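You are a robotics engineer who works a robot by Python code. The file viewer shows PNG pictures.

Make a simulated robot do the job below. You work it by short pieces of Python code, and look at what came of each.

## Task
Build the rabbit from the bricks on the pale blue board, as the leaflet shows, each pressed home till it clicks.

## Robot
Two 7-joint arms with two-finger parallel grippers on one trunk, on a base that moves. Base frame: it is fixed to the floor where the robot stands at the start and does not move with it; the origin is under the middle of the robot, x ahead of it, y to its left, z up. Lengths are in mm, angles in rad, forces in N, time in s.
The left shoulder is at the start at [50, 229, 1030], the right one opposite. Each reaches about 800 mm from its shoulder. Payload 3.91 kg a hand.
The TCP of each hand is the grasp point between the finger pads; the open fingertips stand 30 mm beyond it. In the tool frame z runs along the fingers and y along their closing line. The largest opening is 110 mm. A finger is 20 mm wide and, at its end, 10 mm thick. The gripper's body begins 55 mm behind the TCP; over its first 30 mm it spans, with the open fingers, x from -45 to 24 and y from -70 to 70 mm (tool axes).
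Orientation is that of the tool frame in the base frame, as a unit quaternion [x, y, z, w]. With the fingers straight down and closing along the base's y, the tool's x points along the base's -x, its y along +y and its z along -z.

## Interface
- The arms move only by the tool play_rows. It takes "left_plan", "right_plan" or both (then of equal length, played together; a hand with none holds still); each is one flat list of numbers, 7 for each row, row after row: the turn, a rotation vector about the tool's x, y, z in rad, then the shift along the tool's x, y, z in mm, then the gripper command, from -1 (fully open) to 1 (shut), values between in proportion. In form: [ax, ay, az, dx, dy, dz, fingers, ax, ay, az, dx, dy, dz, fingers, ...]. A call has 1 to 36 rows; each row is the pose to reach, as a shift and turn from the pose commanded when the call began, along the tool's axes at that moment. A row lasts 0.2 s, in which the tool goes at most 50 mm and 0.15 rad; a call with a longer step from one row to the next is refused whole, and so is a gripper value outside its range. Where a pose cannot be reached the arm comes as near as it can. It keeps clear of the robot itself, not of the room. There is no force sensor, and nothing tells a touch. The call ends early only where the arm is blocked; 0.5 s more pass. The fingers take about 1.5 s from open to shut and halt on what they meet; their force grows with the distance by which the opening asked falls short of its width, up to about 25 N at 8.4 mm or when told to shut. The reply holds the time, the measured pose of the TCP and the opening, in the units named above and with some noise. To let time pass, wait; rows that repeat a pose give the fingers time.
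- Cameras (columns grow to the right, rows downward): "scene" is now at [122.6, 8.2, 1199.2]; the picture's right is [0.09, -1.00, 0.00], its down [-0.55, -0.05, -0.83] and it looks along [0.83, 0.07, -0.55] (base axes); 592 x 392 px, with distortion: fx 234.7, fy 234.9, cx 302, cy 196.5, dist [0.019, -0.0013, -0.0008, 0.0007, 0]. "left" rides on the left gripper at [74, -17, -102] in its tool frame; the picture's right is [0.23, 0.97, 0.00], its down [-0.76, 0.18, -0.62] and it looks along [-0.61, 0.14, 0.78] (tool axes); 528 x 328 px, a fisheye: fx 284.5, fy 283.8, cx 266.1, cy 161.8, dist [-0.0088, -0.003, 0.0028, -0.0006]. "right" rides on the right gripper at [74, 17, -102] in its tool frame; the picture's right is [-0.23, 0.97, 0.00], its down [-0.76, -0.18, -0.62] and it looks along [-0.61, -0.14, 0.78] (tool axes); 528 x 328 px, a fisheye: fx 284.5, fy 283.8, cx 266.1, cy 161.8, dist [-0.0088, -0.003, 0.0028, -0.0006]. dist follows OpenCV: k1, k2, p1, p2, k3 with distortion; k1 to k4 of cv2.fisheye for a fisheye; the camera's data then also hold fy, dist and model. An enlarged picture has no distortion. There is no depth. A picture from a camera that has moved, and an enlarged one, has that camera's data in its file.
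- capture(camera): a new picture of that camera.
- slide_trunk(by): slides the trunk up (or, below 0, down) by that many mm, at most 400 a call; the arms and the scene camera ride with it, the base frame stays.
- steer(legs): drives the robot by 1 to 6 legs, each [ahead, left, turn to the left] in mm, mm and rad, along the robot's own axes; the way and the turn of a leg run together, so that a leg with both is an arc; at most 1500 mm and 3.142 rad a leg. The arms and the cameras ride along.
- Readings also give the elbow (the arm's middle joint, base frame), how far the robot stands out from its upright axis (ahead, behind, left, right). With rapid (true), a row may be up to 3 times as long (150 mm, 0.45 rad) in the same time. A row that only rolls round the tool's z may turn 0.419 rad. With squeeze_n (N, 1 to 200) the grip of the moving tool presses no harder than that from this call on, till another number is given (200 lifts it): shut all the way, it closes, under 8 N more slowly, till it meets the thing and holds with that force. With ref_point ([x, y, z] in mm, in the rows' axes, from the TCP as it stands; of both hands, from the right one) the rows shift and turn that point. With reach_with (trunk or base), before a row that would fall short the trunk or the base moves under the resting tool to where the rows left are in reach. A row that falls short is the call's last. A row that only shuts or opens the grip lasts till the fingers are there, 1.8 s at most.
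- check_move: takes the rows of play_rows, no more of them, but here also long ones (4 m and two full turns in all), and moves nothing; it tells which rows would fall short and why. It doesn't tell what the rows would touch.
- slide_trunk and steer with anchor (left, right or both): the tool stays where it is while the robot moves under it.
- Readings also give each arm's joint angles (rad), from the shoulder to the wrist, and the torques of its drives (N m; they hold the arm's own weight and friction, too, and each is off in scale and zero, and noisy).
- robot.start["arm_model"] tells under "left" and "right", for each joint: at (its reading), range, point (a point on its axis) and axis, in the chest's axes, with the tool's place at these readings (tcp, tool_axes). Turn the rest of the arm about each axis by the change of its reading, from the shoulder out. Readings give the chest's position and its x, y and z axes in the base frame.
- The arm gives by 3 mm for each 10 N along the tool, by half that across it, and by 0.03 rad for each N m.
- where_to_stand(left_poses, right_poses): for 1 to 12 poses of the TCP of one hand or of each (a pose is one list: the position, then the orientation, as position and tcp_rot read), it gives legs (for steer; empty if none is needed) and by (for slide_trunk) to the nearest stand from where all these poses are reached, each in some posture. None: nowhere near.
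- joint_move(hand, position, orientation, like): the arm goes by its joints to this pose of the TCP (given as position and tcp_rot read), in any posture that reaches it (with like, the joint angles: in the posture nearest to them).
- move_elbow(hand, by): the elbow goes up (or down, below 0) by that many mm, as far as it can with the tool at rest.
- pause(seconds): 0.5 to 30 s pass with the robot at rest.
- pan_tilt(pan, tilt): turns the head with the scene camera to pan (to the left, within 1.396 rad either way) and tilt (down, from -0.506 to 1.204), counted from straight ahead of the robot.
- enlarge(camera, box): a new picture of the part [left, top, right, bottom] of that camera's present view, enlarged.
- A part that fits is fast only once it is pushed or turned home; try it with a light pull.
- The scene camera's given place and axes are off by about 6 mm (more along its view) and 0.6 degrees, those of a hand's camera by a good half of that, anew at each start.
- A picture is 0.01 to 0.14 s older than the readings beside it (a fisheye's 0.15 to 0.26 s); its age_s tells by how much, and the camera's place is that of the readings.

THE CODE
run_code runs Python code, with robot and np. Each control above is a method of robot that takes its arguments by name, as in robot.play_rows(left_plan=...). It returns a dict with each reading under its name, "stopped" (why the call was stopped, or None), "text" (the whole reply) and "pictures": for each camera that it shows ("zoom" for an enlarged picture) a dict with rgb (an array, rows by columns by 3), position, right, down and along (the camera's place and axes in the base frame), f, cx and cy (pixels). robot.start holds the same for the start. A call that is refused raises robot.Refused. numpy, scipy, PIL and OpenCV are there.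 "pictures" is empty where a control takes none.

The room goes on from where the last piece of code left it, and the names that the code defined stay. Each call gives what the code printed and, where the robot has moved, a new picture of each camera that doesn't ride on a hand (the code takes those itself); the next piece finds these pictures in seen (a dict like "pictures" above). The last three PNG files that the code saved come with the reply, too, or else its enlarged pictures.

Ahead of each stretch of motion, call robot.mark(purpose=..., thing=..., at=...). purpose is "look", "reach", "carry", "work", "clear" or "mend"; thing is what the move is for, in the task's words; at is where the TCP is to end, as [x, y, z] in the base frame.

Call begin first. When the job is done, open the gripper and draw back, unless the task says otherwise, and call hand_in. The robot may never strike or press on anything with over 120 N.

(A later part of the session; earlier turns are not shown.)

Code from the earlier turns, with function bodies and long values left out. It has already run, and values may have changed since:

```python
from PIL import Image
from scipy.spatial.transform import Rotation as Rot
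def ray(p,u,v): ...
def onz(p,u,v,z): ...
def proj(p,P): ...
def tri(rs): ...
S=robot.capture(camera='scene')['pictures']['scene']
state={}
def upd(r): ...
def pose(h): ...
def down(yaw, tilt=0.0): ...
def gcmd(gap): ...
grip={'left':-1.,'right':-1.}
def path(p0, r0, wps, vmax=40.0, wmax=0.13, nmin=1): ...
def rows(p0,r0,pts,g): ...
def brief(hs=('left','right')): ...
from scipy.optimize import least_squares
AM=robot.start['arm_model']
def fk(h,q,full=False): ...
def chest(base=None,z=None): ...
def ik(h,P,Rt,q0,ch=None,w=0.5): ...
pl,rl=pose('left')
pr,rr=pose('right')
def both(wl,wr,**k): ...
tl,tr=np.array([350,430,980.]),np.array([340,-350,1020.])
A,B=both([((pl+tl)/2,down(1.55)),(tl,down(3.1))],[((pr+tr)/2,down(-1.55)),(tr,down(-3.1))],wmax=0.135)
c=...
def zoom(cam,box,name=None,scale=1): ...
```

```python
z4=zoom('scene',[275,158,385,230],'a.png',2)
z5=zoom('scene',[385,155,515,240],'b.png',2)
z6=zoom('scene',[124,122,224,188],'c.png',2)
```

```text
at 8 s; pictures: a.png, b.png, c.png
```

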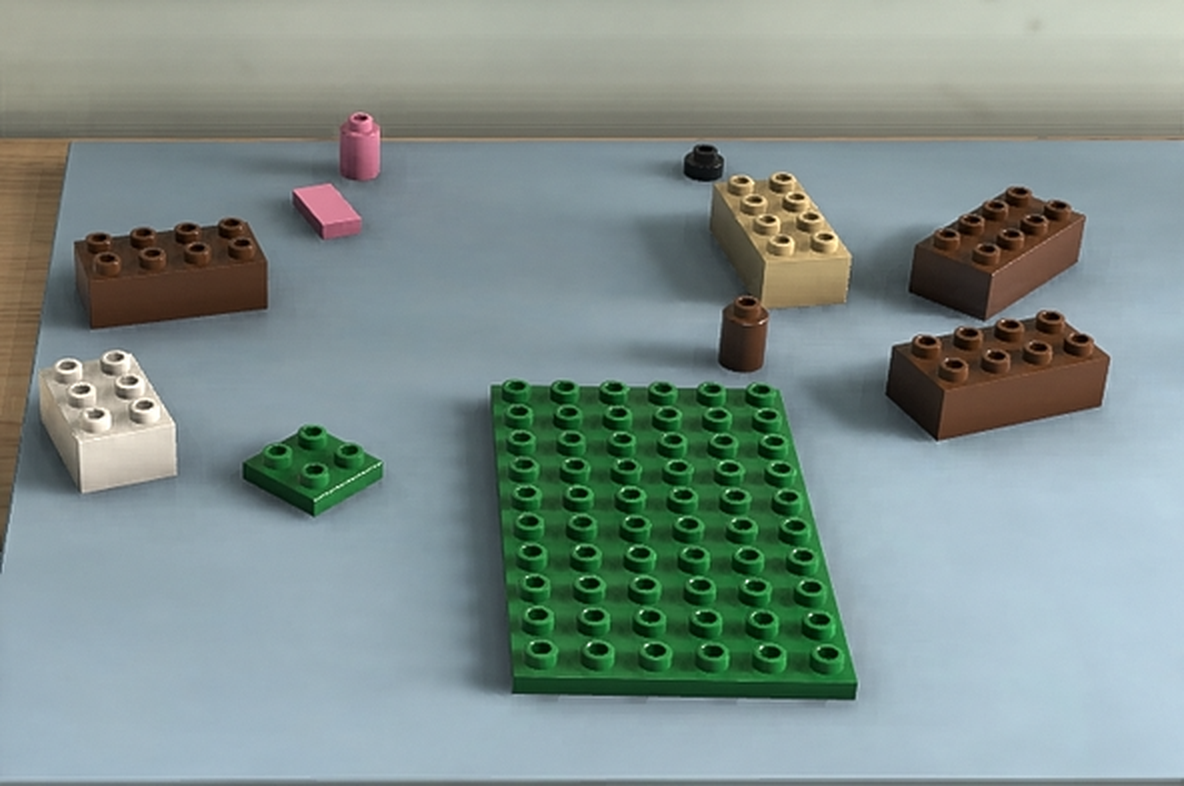

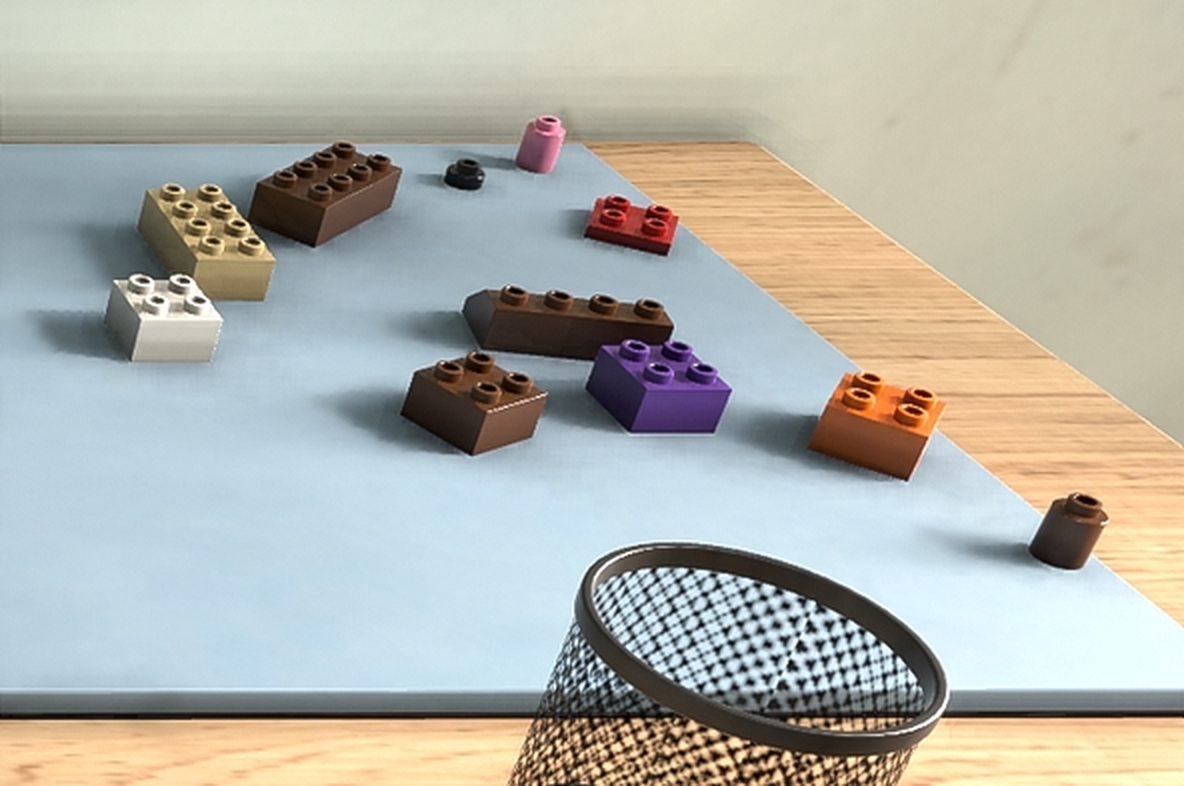

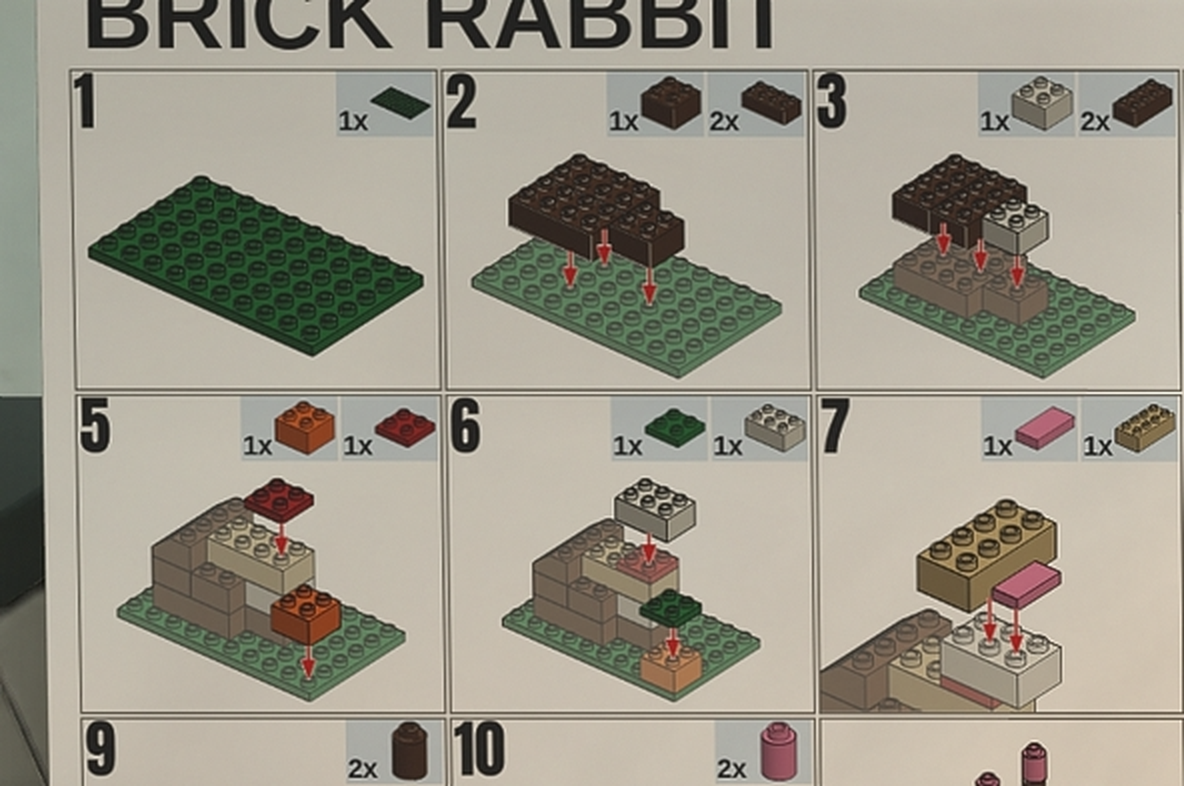

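```python
PIT=16.;SH=4.4;BH=19.2;PH=6.4
def fitpts(p,uv,loc,z=None,x0=None):
    uv=np.array(uv,float);loc=np.array(loc,float)
    best=None
    for y0 in (0,1.57,3.14,-1.57):
        c=onz(p,*uv.mean(0),(z or 770)+loc[:,2].mean())
        def f(x):
            W=Rot.from_euler('z',x[2]).apply(loc)+[x[0],x[1],z if z else x[3]]
            return (proj(p,W)-uv).ravel()
        s=least_squares(f,[c[0],c[1],y0]+([] if z else [770.]))
        if best is None or s.cost<best.cost: best=s
    return best.x,np.abs(best.fun).max()
def h2(l): return (np.array(l,float)-0.5)/2
x,e=fitpts(z4,h2([(516,386),(759,388),(828,654),(540,649)]),[(72,40,PH+SH),(72,-40,PH+SH),(-72,-40,PH+SH),(-72,40,PH+SH)])
print('plate',x,e); ZB=x[3]
TH=0.192
def uvf(P): return np.array([P[0]*np.cos(TH)+P[1]*np.sin(TH),-P[0]*np.sin(TH)+P[1]*np.cos(TH)])
def xyf(u,v): return np.array([u*np.cos(TH)-v*np.sin(TH),u*np.sin(TH)+v*np.cos(TH)])
def quad(a,b,h): return [(a,b,h+SH),(a,-b,h+SH),(-a,-b,h+SH),(-a,b,h+SH)]
# clockwise seen from above, first two points on the +x (short) end
raw={'brA':(z4,[(230,222),(242,242),(107,257),(98,238)],quad(24,8,BH)),
'w23':(z4,[(67,365),(114,356),(143,404),(95,413)],quad(16,8,BH)),
'grn':(z4,[(312,431),(349,448),(314,468),(277,449)],quad(8,8,PH)),
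'tan1':(z4,[(741,180),(782,177),(825,236),(781,239)],quad(24,8,BH)),
'brC':(z4,[(1018,191),(1058,204),(986,248),(946,234)],quad(24,8,BH)),
'brB':(z4,[(1050,316),(1081,338),(953,364),(926,340)],quad(24,8,BH)),
'tile':(z4,[(292,189),(330,183),(361,219),(322,225)],quad(16,8,PH-SH)),
'tan2':(z5,[(172,188),(209,189),(252,240),(211,240)],quad(24,8,BH)),
'brD':(z5,[(343,147),(379,158),(321,187),(285,175)],quad(24,8,BH)),
'w22':(z5,[(141,280),(181,279),(197,300),(156,301)],quad(8,8,BH)),
'red':(z5,[(617,200),(659,209),(656,221),(613,212)],quad(8,8,PH)),
'slope':(z5,[(648,303),(514,290)],[(24,-8,BH+SH),(-24,-8,BH+SH)]),
'br22':(z5,[(479,357),(518,378),(486,387),(449,366)],quad(8,8,BH)),
'pur':(z5,[(634,345),(677,346),(703,367),(659,367)],quad(8,8,BH)),
'org':(z5,[(868,377),(920,392),(912,409),(859,393)],quad(8,8,BH))}
B={'plate':np.array([x[0],x[1],ZB,x[2]])}
for n,(p,uv,loc) in raw.items():
    x,e=fitpts(p,h2(uv),loc,ZB); B[n]=np.array([x[0],x[1],ZB,(x[2]+np.pi)%(2*np.pi)-np.pi])
for n,(p,uv,h) in {'pk1':(z4,(360,117),BH),'bk1':(z4,(704,149),PH),'bc1':(z4,(747,301),BH),'bk2':(z5,(467,163),PH),'pk2':(z5,(549,120),BH),'bc2':(z5,(1085,498),BH)}.items():
    P=onz(p,*h2(uv),ZB+h+SH);B[n]=np.array([P[0],P[1],ZB,0])
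for n,b in B.items(): print(n,b,'uv',uvf(b),'yaw rel table deg %.0f'%np.degrees(b[3]-TH))
print('board back',uvf(onz(z4,35,71,ZB)),uvf(onz(z5,291,72,ZB)),'table back',uvf(onz(z4,10,69,ZB-10)),uvf(onz(z5,380,70.5,ZB-10)))
S3=seen['scene']
for n,(u,v) in dict(edge=(300,291),shelfbot=(280,365),shelfL=(108,365),shelfR=(445,365)).items(): print(n,uvf(onz(S3,u,v,ZB-10)),uvf(onz(S3,u,v,0)))
print('shelf top',tri([ray(S3,476,310),ray(S,445,285)]),'bot',tri([ray(S3,445,365),ray(S,418,340)]))
zoom('scene',[240,280,420,392],'a.png',2);
```

```text
plate [772.95  30.06   0.16 764.98] 0.4378269786713531
plate [772.95  30.06 764.98   0.16] uv [ 764.49 -117.99] yaw rel table deg -2
brA [892.69 210.46 764.98  -1.12] uv [916.45  36.25] yaw rel table deg -75
w23 [792.02 207.98 764.98   0.54] uv [817.15  53.02] yaw rel table deg 20
grn [786.53 139.36 764.98  -0.57] uv [798.67 -13.29] yaw rel table deg -44
tan1 [958.99  -0.45 764.98   0.34] uv [ 941.29 -183.44] yaw rel table deg 9
brC [964.71 -78.14 764.98  -0.59] uv [ 932.07 -260.79] yaw rel table deg -45
brB [875.75 -74.38 764.98  -1.03] uv [ 845.47 -240.12] yaw rel table deg -70
tile [964.31 167.32 764.98   0.55] uv [978.51 -19.76] yaw rel table deg 20
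tan2 [ 991.04 -225.76  764.98    0.16] uv [ 929.75 -410.73] yaw rel table deg -2
brD [1048.01 -285.69  764.98   -0.72] uv [ 974.24 -480.43] yaw rel table deg -52
w22 [ 919.43 -197.77  764.98    0.21] uv [ 864.8  -369.58] yaw rel table deg 1
red [1055.73 -413.22  764.98   -0.4 ] uv [ 957.47 -607.08] yaw rel table deg -34
slope [ 952.24 -353.86  764.98   -1.59] uv [ 867.22 -529.06] yaw rel table deg -102
br22 [ 876.55 -300.23  764.98   -0.95] uv [ 803.15 -461.98] yaw rel table deg -66
pur [ 901.6  -370.77  764.98    0.2 ] uv [ 814.28 -536.  ] yaw rel table deg 1
org [ 888.86 -439.84  764.98   -0.55] uv [ 788.6  -601.37] yaw rel table deg -42
pk1 [1006.18  161.72  764.98    0.  ] uv [1018.55  -33.25] yaw rel table deg -11
bk1 [1029.85   30.04  764.98    0.  ] uv [1016.66 -167.03] yaw rel table deg -11
bc1 [886.07   9.12 764.98   0.  ] uv [ 871.53 -160.12] yaw rel table deg -11
bk2 [1091.88 -355.15  764.98    0.  ] uv [1004.05 -556.98] yaw rel table deg -11
pk2 [1117.37 -392.83  764.98    0.  ] uv [1021.88 -598.83] yaw rel table deg -11
bc2 [ 827.56 -474.27  764.98    0.  ] uv [ 721.86 -623.47] yaw rel table deg -11
board back [1045.62   81.67] [1046.   -634.34] table back [1070.56  104.49] [1070.33 -735.65]
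edge [454.63  -1.62] [1013.91    5.21]
shelfbot [312.88  31.02] [632.76  92.99]
shelfL [315.48 317.1 ] [639.74 862.24]
shelfR [ 314.14 -243.87] [ 636.15 -646.18]
shelf top (array([ 529.54, -319.13,  681.73]), [0.5, 0.5]) bot (array([ 302.28, -136.89,  852.19]), [1.9, 1.9])
at 8 s; pictures: a.png
```

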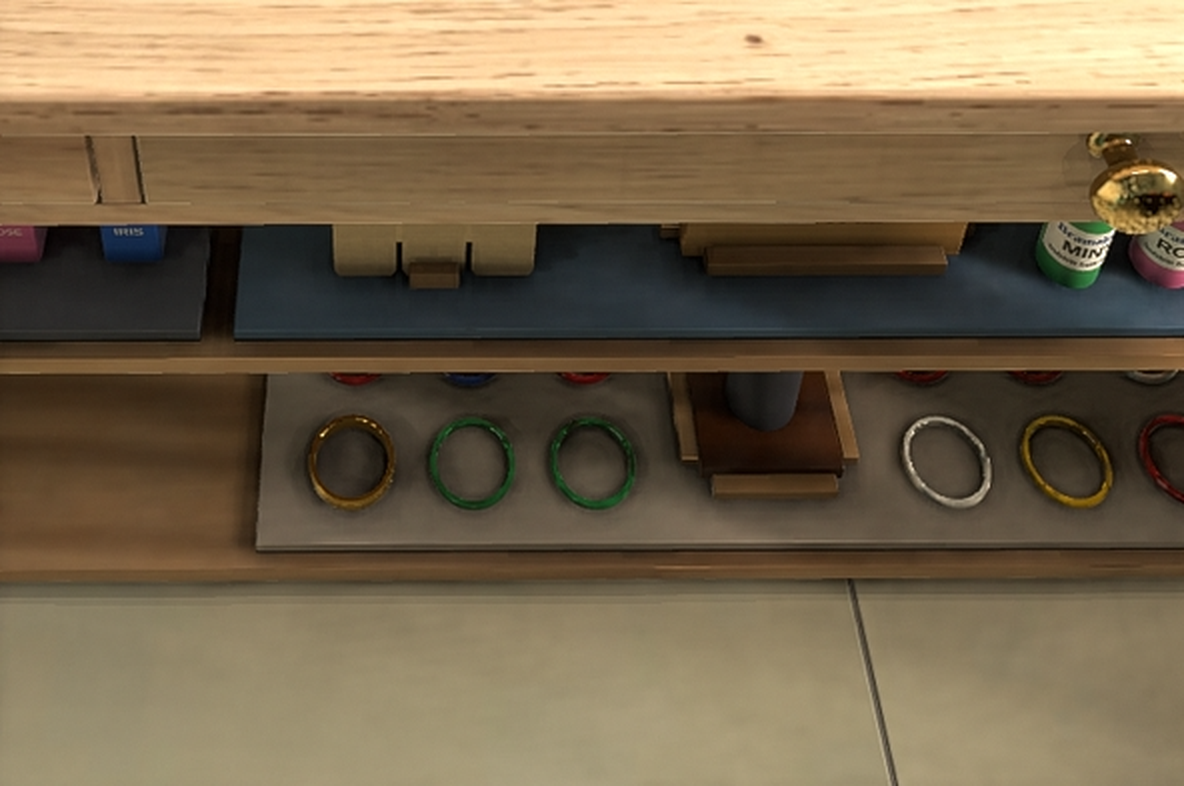

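```python
def ony(p,u,v,y):
    o,d=ray(p,u,v); return o+d*(y-o[1])/d[1]
for uv in [(405,160),(415,300),(420,365),(420,425)]: print('R thigh',uv,ony(R2,uv[0]/2,uv[1]/2,-150))
for uv in [(340,405),(340,440)]: print('pelvis',[ony(R2,uv[0]/2,uv[1]/2,y) for y in (-80,0)])
for uv in [(130,492),(100,520),(80,540),(20,542),(75,650)]: print('R torso',uv,[ony(R2,uv[0]/2,uv[1]/2,y) for y in (-120,-60,0)])
for uv in [(920,537),(1000,540),(1025,590),(1045,650)]: print('L torso',uv,[ony(L2,uv[0]/2,uv[1]/2,y) for y in (120,60,0)])
zoom('right',[0,200,190,328],'a.png');zoom('left',[350,200,528,328],'b.png');
```

```text
R thigh (405, 160) [ 178.2  -150.    435.62]
R thigh (415, 300) [  50.62 -150.    576.06]
R thigh (420, 365) [   0.47 -150.    638.32]
R thigh (420, 425) [ -29.49 -150.    706.34]
pelvis [array([ 31.24, -80.  , 721.84]), array([-76.9 ,   0.  , 608.53])]
pelvis [array([ 12.37, -80.  , 755.47]), array([-101.09,    0.  ,  651.66])]
R torso (130, 492) [array([ 245.93, -120.  ,  996.05]), array([204.39, -60.  , 964.66]), array([162.84,   0.  , 933.26])]
R torso (100, 520) [array([ 255.57, -120.  , 1021.22]), array([216.4 , -60.  , 996.02]), array([177.24,  -0.  , 970.83])]
R torso (80, 540) [array([ 261.43, -120.  , 1037.43]), array([ 223.7 ,  -60.  , 1016.22]), array([185.98,   0.  , 995.02])]
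R torso (20, 542) [array([ 290.47, -120.  , 1059.42]), array([ 259.89,  -60.  , 1043.64]), array([ 229.32,    0.  , 1027.86])]
R torso (75, 650) [array([ 240.59, -120.  , 1086.73]), array([ 197.73,  -60.  , 1077.67]), array([ 154.87,    0.  , 1068.61])]
L torso (920, 537) [array([172.32, 120.  , 931.93]), array([125.09,  60.  , 903.88]), array([ 77.85,   0.  , 875.83])]
L torso (1000, 540) [array([232.04, 120.  , 975.94]), array([195.91,  60.  , 956.07]), array([159.77,   0.  , 936.2 ])]
L torso (1025, 590) [array([ 234.01,  120.  , 1014.09]), array([ 198.24,   60.  , 1001.31]), array([162.47,   0.  , 988.52])]
L torso (1045, 650) [array([ 231.81,  120.  , 1054.53]), array([ 195.64,   60.  , 1049.25]), array([ 159.46,   -0.  , 1043.98])]
at 8 s; pictures: a.png, b.png
```

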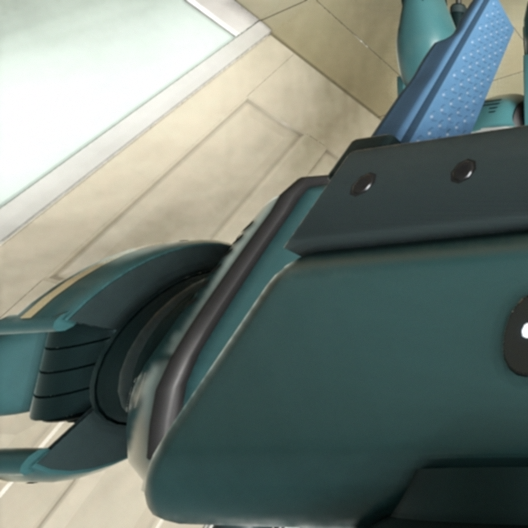

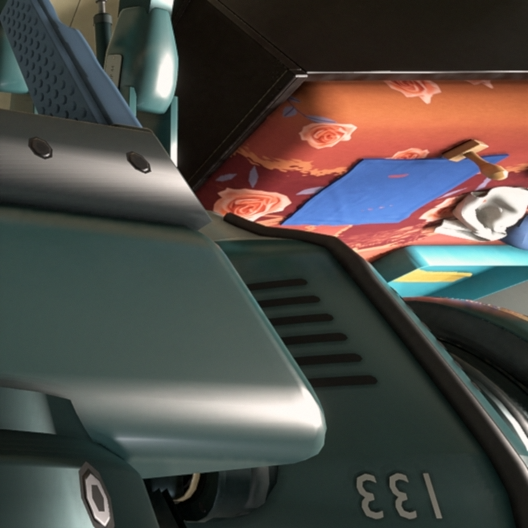

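```python
ze=zoom('scene',[240,280,420,392]); zw=zoom('scene',[250,80,430,200],'a.png',2)
zd=zoom('scene',[260,215,330,261],'b.png')
print('edge',[uvf(onz(ze,u,49,753)) for u in (50,300,550)])
for ub,vb,phi in [(258,-225,0.93)]:
    xy=xyf(ub,vb); ch=chest((xy[0],xy[1],TH+phi),1030)
    sh=ch[0]+ch[1]@[50,-229,0]; print('base',xy,TH+phi,'shoulder uv',uvf(sh))
    for n,b in B.items(): print(n,round(np.linalg.norm(b[:2]-sh[:2])),end='; ')
```

```text
edge [array([460.22,  97.78]), array([460.01, -70.27]), array([ 459.8 , -238.33])]
base [ 296.19 -171.63] 1.122 shoulder uv [ 471.46 -321.82]
plate 357; brA 571; w23 510; grn 450; tan1 490; brC 465; brB 383; tile 590; tan2 467; brD 527; w22 396; red 564; slope 447; br22 360; pur 404; org 423; pk1 619; bk1 567; bc1 432; bk2 582; pk2 616; bc2 392;
at 8 s; pictures: a.png, b.png
```

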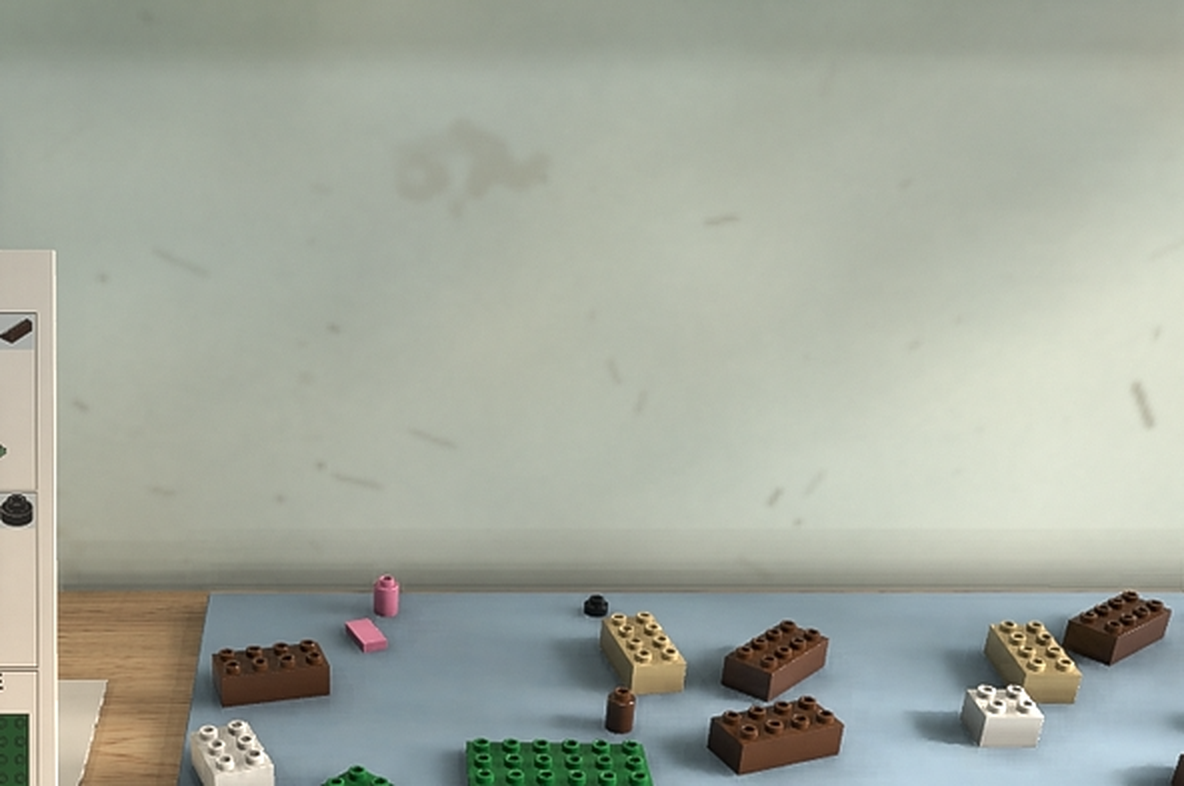

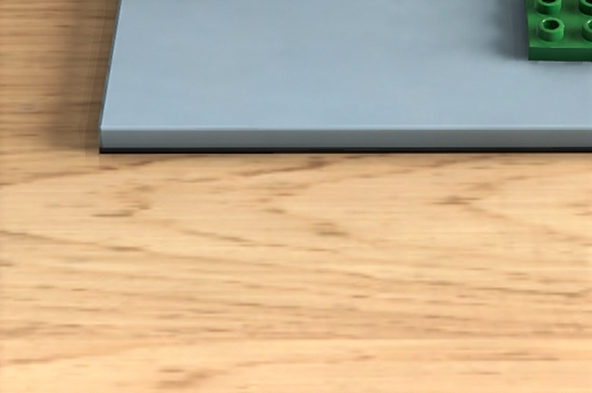

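```python
def leg_to(xy,hd):
    x,y,h=state['robot x, y, heading']; th=hd-h
    d=Rot.from_euler('z',-h).apply([xy[0]-x,xy[1]-y,0])[:2]
    V=np.eye(2) if abs(th)<1e-4 else np.array([[np.sin(th),-(1-np.cos(th))],[1-np.cos(th),np.sin(th)]])/th
    a=np.linalg.solve(V,d); return [float(a[0]),float(a[1]),float(th)]
lg=leg_to(xyf(263,-225),TH+0.95);print(lg)
robot.mark(purpose='reach',thing='bricks on the pale blue board',at=[765,-10,1022])
upd(robot.steer(legs=[lg]));print(state['text'][:200]);brief()
upd(robot.pan_tilt(pan=-0.95,tilt=0.62))
print('uv',uvf(state['robot x, y, heading']))
```

```text
[170.45255183699783, -322.05598753043273, 1.142]
time: 17.3
left_position: [85.8, 357.4, 981.0]
left_tcp_rot: [0.884, 0.467, 0.0, -0.001]
left_finger_gap: 110.1
left_joint angles: [2.234, 1.47, -1.812, 1.899, -1.368, 1.944, 0.417]
left_joint torques
left [ 85.8 357.4 981. ] yaw -2.170 z-axis [-0.001, 0.002, -1.0] gap 110.1 q [2.234, 1.47, -1.812, 1.899, -1.368, 1.944, 0.417] elbow [-141.6, 195.6, 1053.3]
right [ 743.1  -63.5 1022.1] yaw -2.087 z-axis [-0.001, 0.002, -1.0] gap 109.9 q [2.475, 1.299, -1.965, 2.004, -1.152, 1.908, 0.689] elbow [771.8, -343.1, 1105.6]
t 17.3 stopped stopped in leg 1: the robot was blocked; the commanded pose is now the measured one base [264.6, -168.9, 1.012] chest z 1028.8 out [452.0, 295.0, 595.0, 589.0]
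uv [ 227.31 -216.25]
at 19 s; pictures: scene
```

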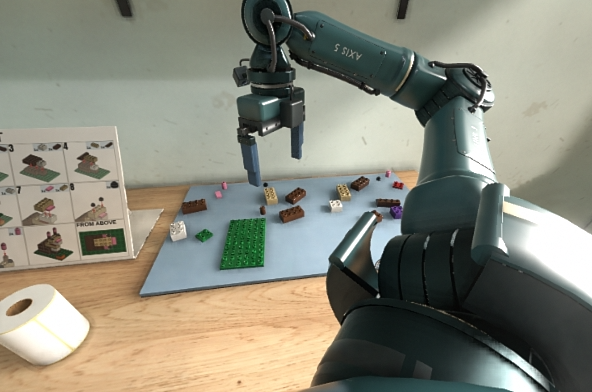

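```python
print(state['text'])
for c in ['left','right']:
    p=robot.capture(camera=c)['pictures'][c]
    globals()[c[0].upper()+'3']=p
    Image.fromarray(p['rgb']).resize((1056,656),Image.LANCZOS).save(c+'.png')
S4=seen['scene'];print(S4['position'])
zw2=zoom('scene',[120,60,420,260],'a.png',2)
```

```text
time: 19.1
left_position: [86.1, 357.4, 981.2]
left_tcp_rot: [0.884, 0.467, 0.0, -0.001]
left_finger_gap: 110.1
left_joint angles: [2.234, 1.47, -1.81, 1.899, -1.368, 1.944, 0.417]
left_joint torques: [5.16, -5.02, 5.29, -1.29, 0.01, -0.12, 0.0]
left_elbow: [-142.1, 194.0, 1056.7]
right_position: [741.7, -65.2, 1020.7]
right_tcp_rot: [0.864, 0.503, 0.0, -0.001]
right_finger_gap: 109.9
right_joint angles: [2.475, 1.299, -1.965, 2.004, -1.152, 1.908, 0.689]
right_joint torques: [6.92, -6.79, 5.12, -1.65, -0.01, -0.11, -0.04]
right_elbow: [770.4, -343.7, 1104.6]
trunk travel left (down, up): [-250.0, 253.0]
robot x, y, heading: [264.4, -168.9, 1.01]
stands out: [452.0, 295.0, 595.0, 589.0]
chest position: [265.6, -166.7, 1028.8]
chest axes: [[0.5295, 0.8483, 0.0], [-0.8483, 0.5295, 0.0], [0.0, 0.0, 1.0]]
head pan, tilt: [-0.949, 0.62]
[ 373.4 -136.7 1195.6]
at 19 s; pictures: left.png, right.png, a.png
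```

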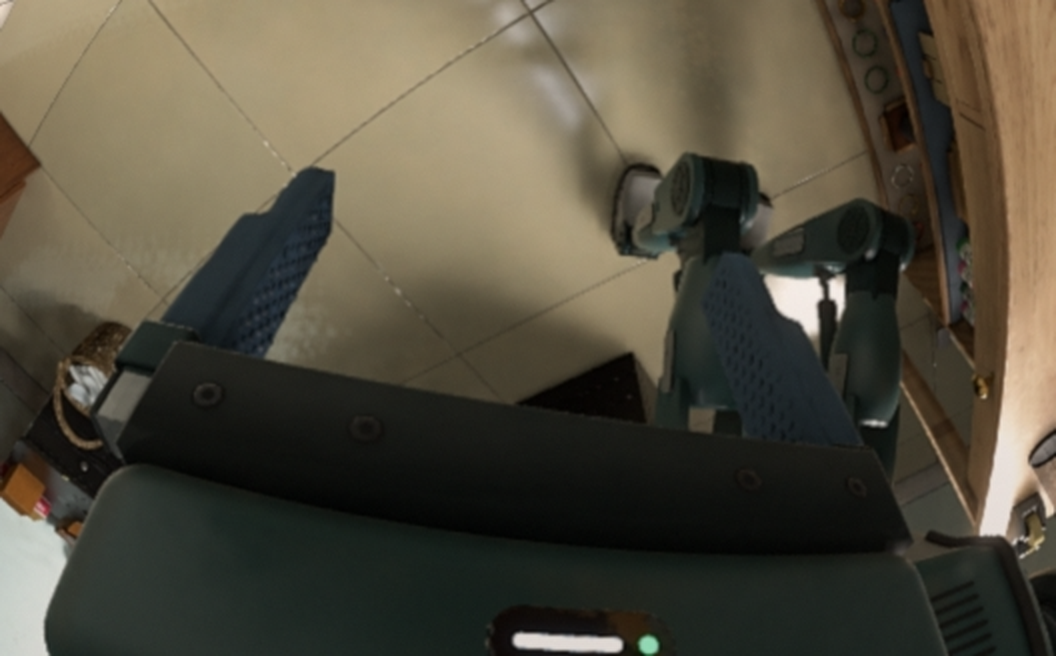

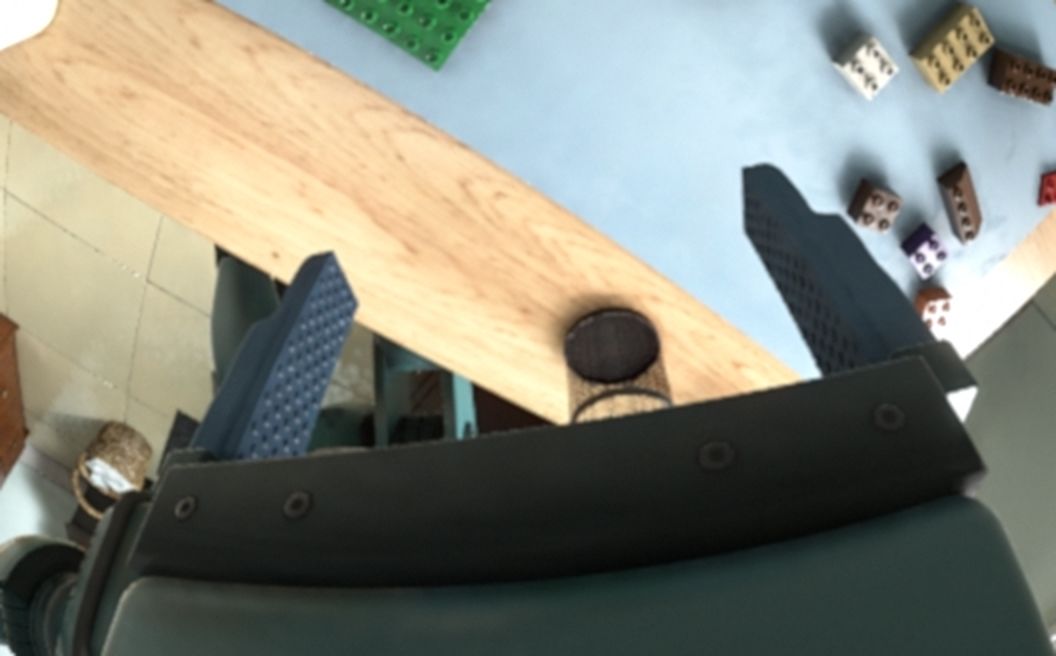

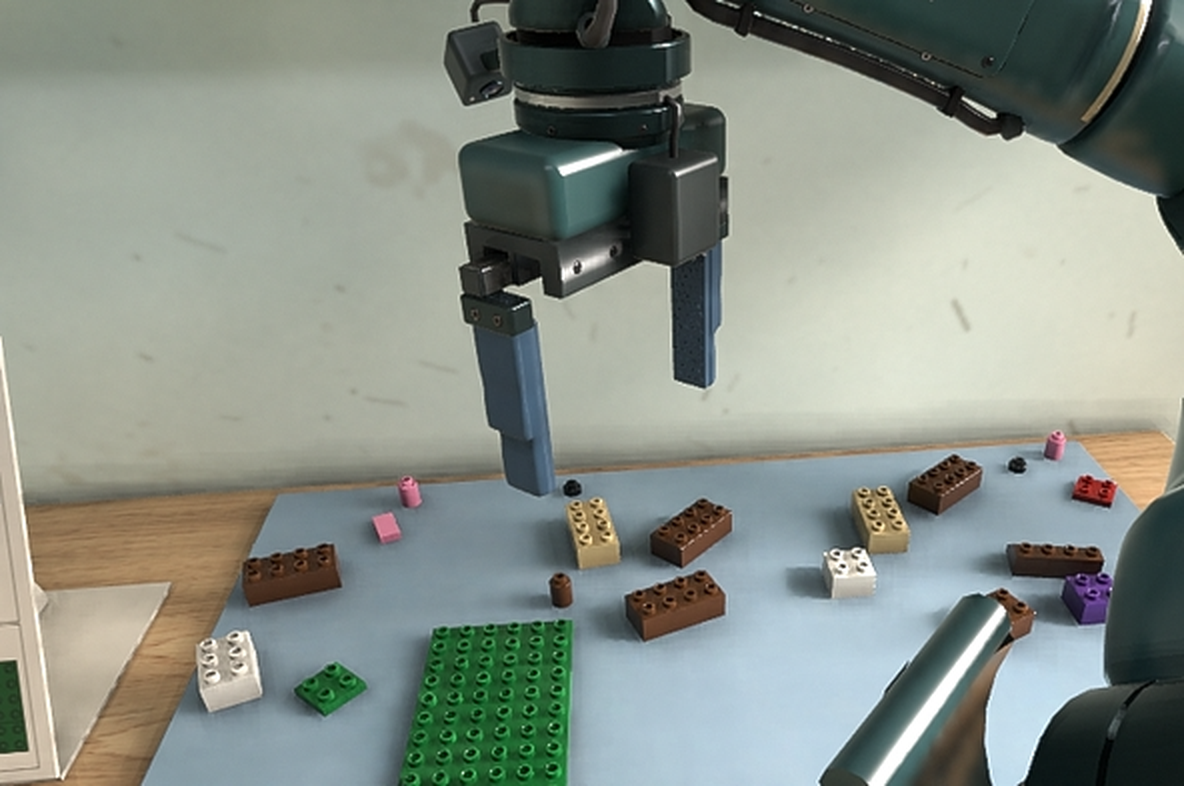

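```python
def uz(P): return np.r_[uvf(P)[0],P[2]]
def lineint(a,b):
    # two rays on one line that runs along v: intersect in the (u,z) plane
    (o1,d1),(o2,d2)=a,b
    A=np.c_[uz(d1),-uz(d2)];t=np.linalg.solve(A,uz(o2)-uz(o1));return uz(o1)+t[0]*uz(d1)
zl=zoom('left',[380,0,528,290],'a.png',2)
print(zl['rgb'].shape)
for n,(u,v) in dict(bot=(868,140),mid=(912,140),apron=(957,140),edge=(1000,140),knee=(914,240),thigh=(898,400)).items():
    o,d=ray(L3,u/2,v/2);print(n,uz(o),uz(d),[round(uz(onz(L3,u/2,v/2,z))[0]) for z in (0,390,660,753)])
for n,v in dict(edge=49,apron=111,mid=170,midlow=186,bot=289).items():
    print(n,[round(uz(onz(ze,300,v,z))[0]) for z in (0,390,660,753)])
print('edge',lineint(ray(ze,300,49),ray(R3,210,177)))
for a,b in [((1143,405),(962,315)),((721,220),None),((433,439),(255,420)),((773,497),(607,430)),((334,328),(148,298)),((182,262),None)]:
    if b: 
        P,e=tri([ray(zw,*h2(a)),ray(zw2,*h2(b))]);print('wall',uvf(P),P[2],e)
print('cup',uvf(onz(R3,612/2,345/2,755)),uvf(onz(S3,456,257,755)))
```

```text
(528, 528, 3)
bot [ 193.73 1081.2 ] [ 0.33 -0.8 ] [640, 479, 368, 329]
mid [ 193.73 1081.2 ] [ 0.4  -0.76] [756, 553, 413, 364]
apron [ 193.73 1081.2 ] [ 0.46 -0.72] [889, 638, 464, 405]
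edge [ 193.73 1081.2 ] [ 0.52 -0.67] [1033, 730, 521, 449]
knee [ 193.73 1081.2 ] [ 0.33 -0.69] [705, 521, 393, 349]
thigh [ 193.73 1081.2 ] [ 0.19 -0.54] [578, 439, 343, 310]
edge [1024, 732, 530, 460]
apron [904, 651, 476, 415]
mid [805, 584, 431, 378]
midlow [780, 567, 420, 369]
bot [640, 472, 356, 316]
edge [456.91 757.13]
wall [1095.04 -523.36] 874.7603538201321 [0.3, 0.3]
wall [747.19 -41.96] 982.9601792669139 [5.3, 5.3]
wall [ 807.42 -204.99] 932.9071485780652 [5.6, 5.6]
wall [777.51  -0.38] 1026.6750074824129 [10.8, 10.8]
cup [ 562.12 -401.33] [ 555.72 -397.82]
at 19 s; pictures: a.png
```

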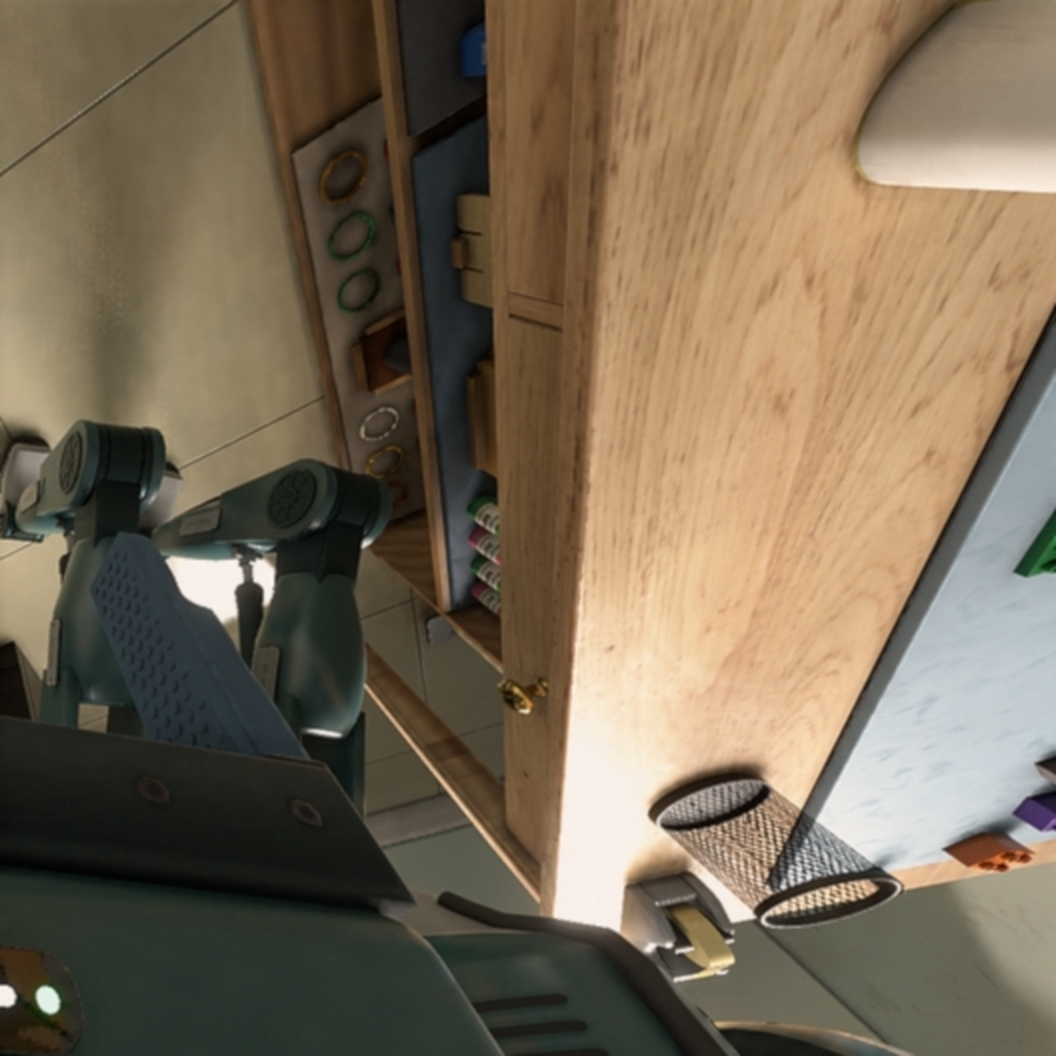

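```python
def zoom_at(cam,P,half,name=None,scale=1,ref=None):
    ref=ref or robot.capture(camera=cam)['pictures'][cam]
    u,v=proj(ref,P)[0]; H,W=ref['rgb'].shape[:2]
    hy=half*(H/W if cam=='scene' else 1)
    u=np.clip(u,half,W-half);v=np.clip(v,hy,H-hy)
    return zoom(cam,[u-half,v-hy,u+half,v+hy],name,scale)
a=zoom_at('scene',B['tan1'][:3]*0.5+B['brB'][:3]*0.5+[0,0,10],49,'a.png',2)
b=zoom_at('right',B['w22'][:3]+[0,0,10],45,'b.png',2)
pr,rr=pose('right')
c=zoom_at('right',pr+rr.apply([0,55,20]),45,'c.png',2)
for p in (a,b,c): print({k:v for k,v in p.items() if k!='rgb'},p['rgb'].shape)
print('knob',[ (uvf(P),P[2],e) for P,e in [tri([ray(zl,*h2((517,697))),ray(ze,*h2((1136,194)))])]])
```

```text
{'position': array([ 373.4, -136.7, 1195.6]), 'right': array([ 0.06, -1.  ,  0.  ]), 'down': array([-0.58, -0.04, -0.81]), 'along': array([ 0.81,  0.05, -0.58]), 'f': 1418.9, 'cx': 427.3, 'cy': 147.7, 'age_s': 0.033} (393, 592, 3)
{'position': array([ 794. ,   -8.1, 1124.2]), 'right': array([ 0.73, -0.68, -0.  ]), 'down': array([-0.53, -0.57,  0.62]), 'along': array([-0.42, -0.46, -0.78]), 'f': 845.0, 'cx': -389.6, 'cy': 734.8, 'age_s': 0.219} (528, 528, 3)
{'position': array([ 794. ,   -8.1, 1124.2]), 'right': array([ 0.73, -0.68, -0.  ]), 'down': array([-0.53, -0.57,  0.62]), 'along': array([-0.42, -0.46, -0.78]), 'f': 1323.8, 'cx': -287.1, 'cy': 538.2, 'age_s': 0.219} (528, 528, 3)
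knob [(array([ 468.47, -272.11]), np.float64(681.0344187885181), [3.7, 3.7])]
at 19 s; pictures: a.png, b.png, c.png
```

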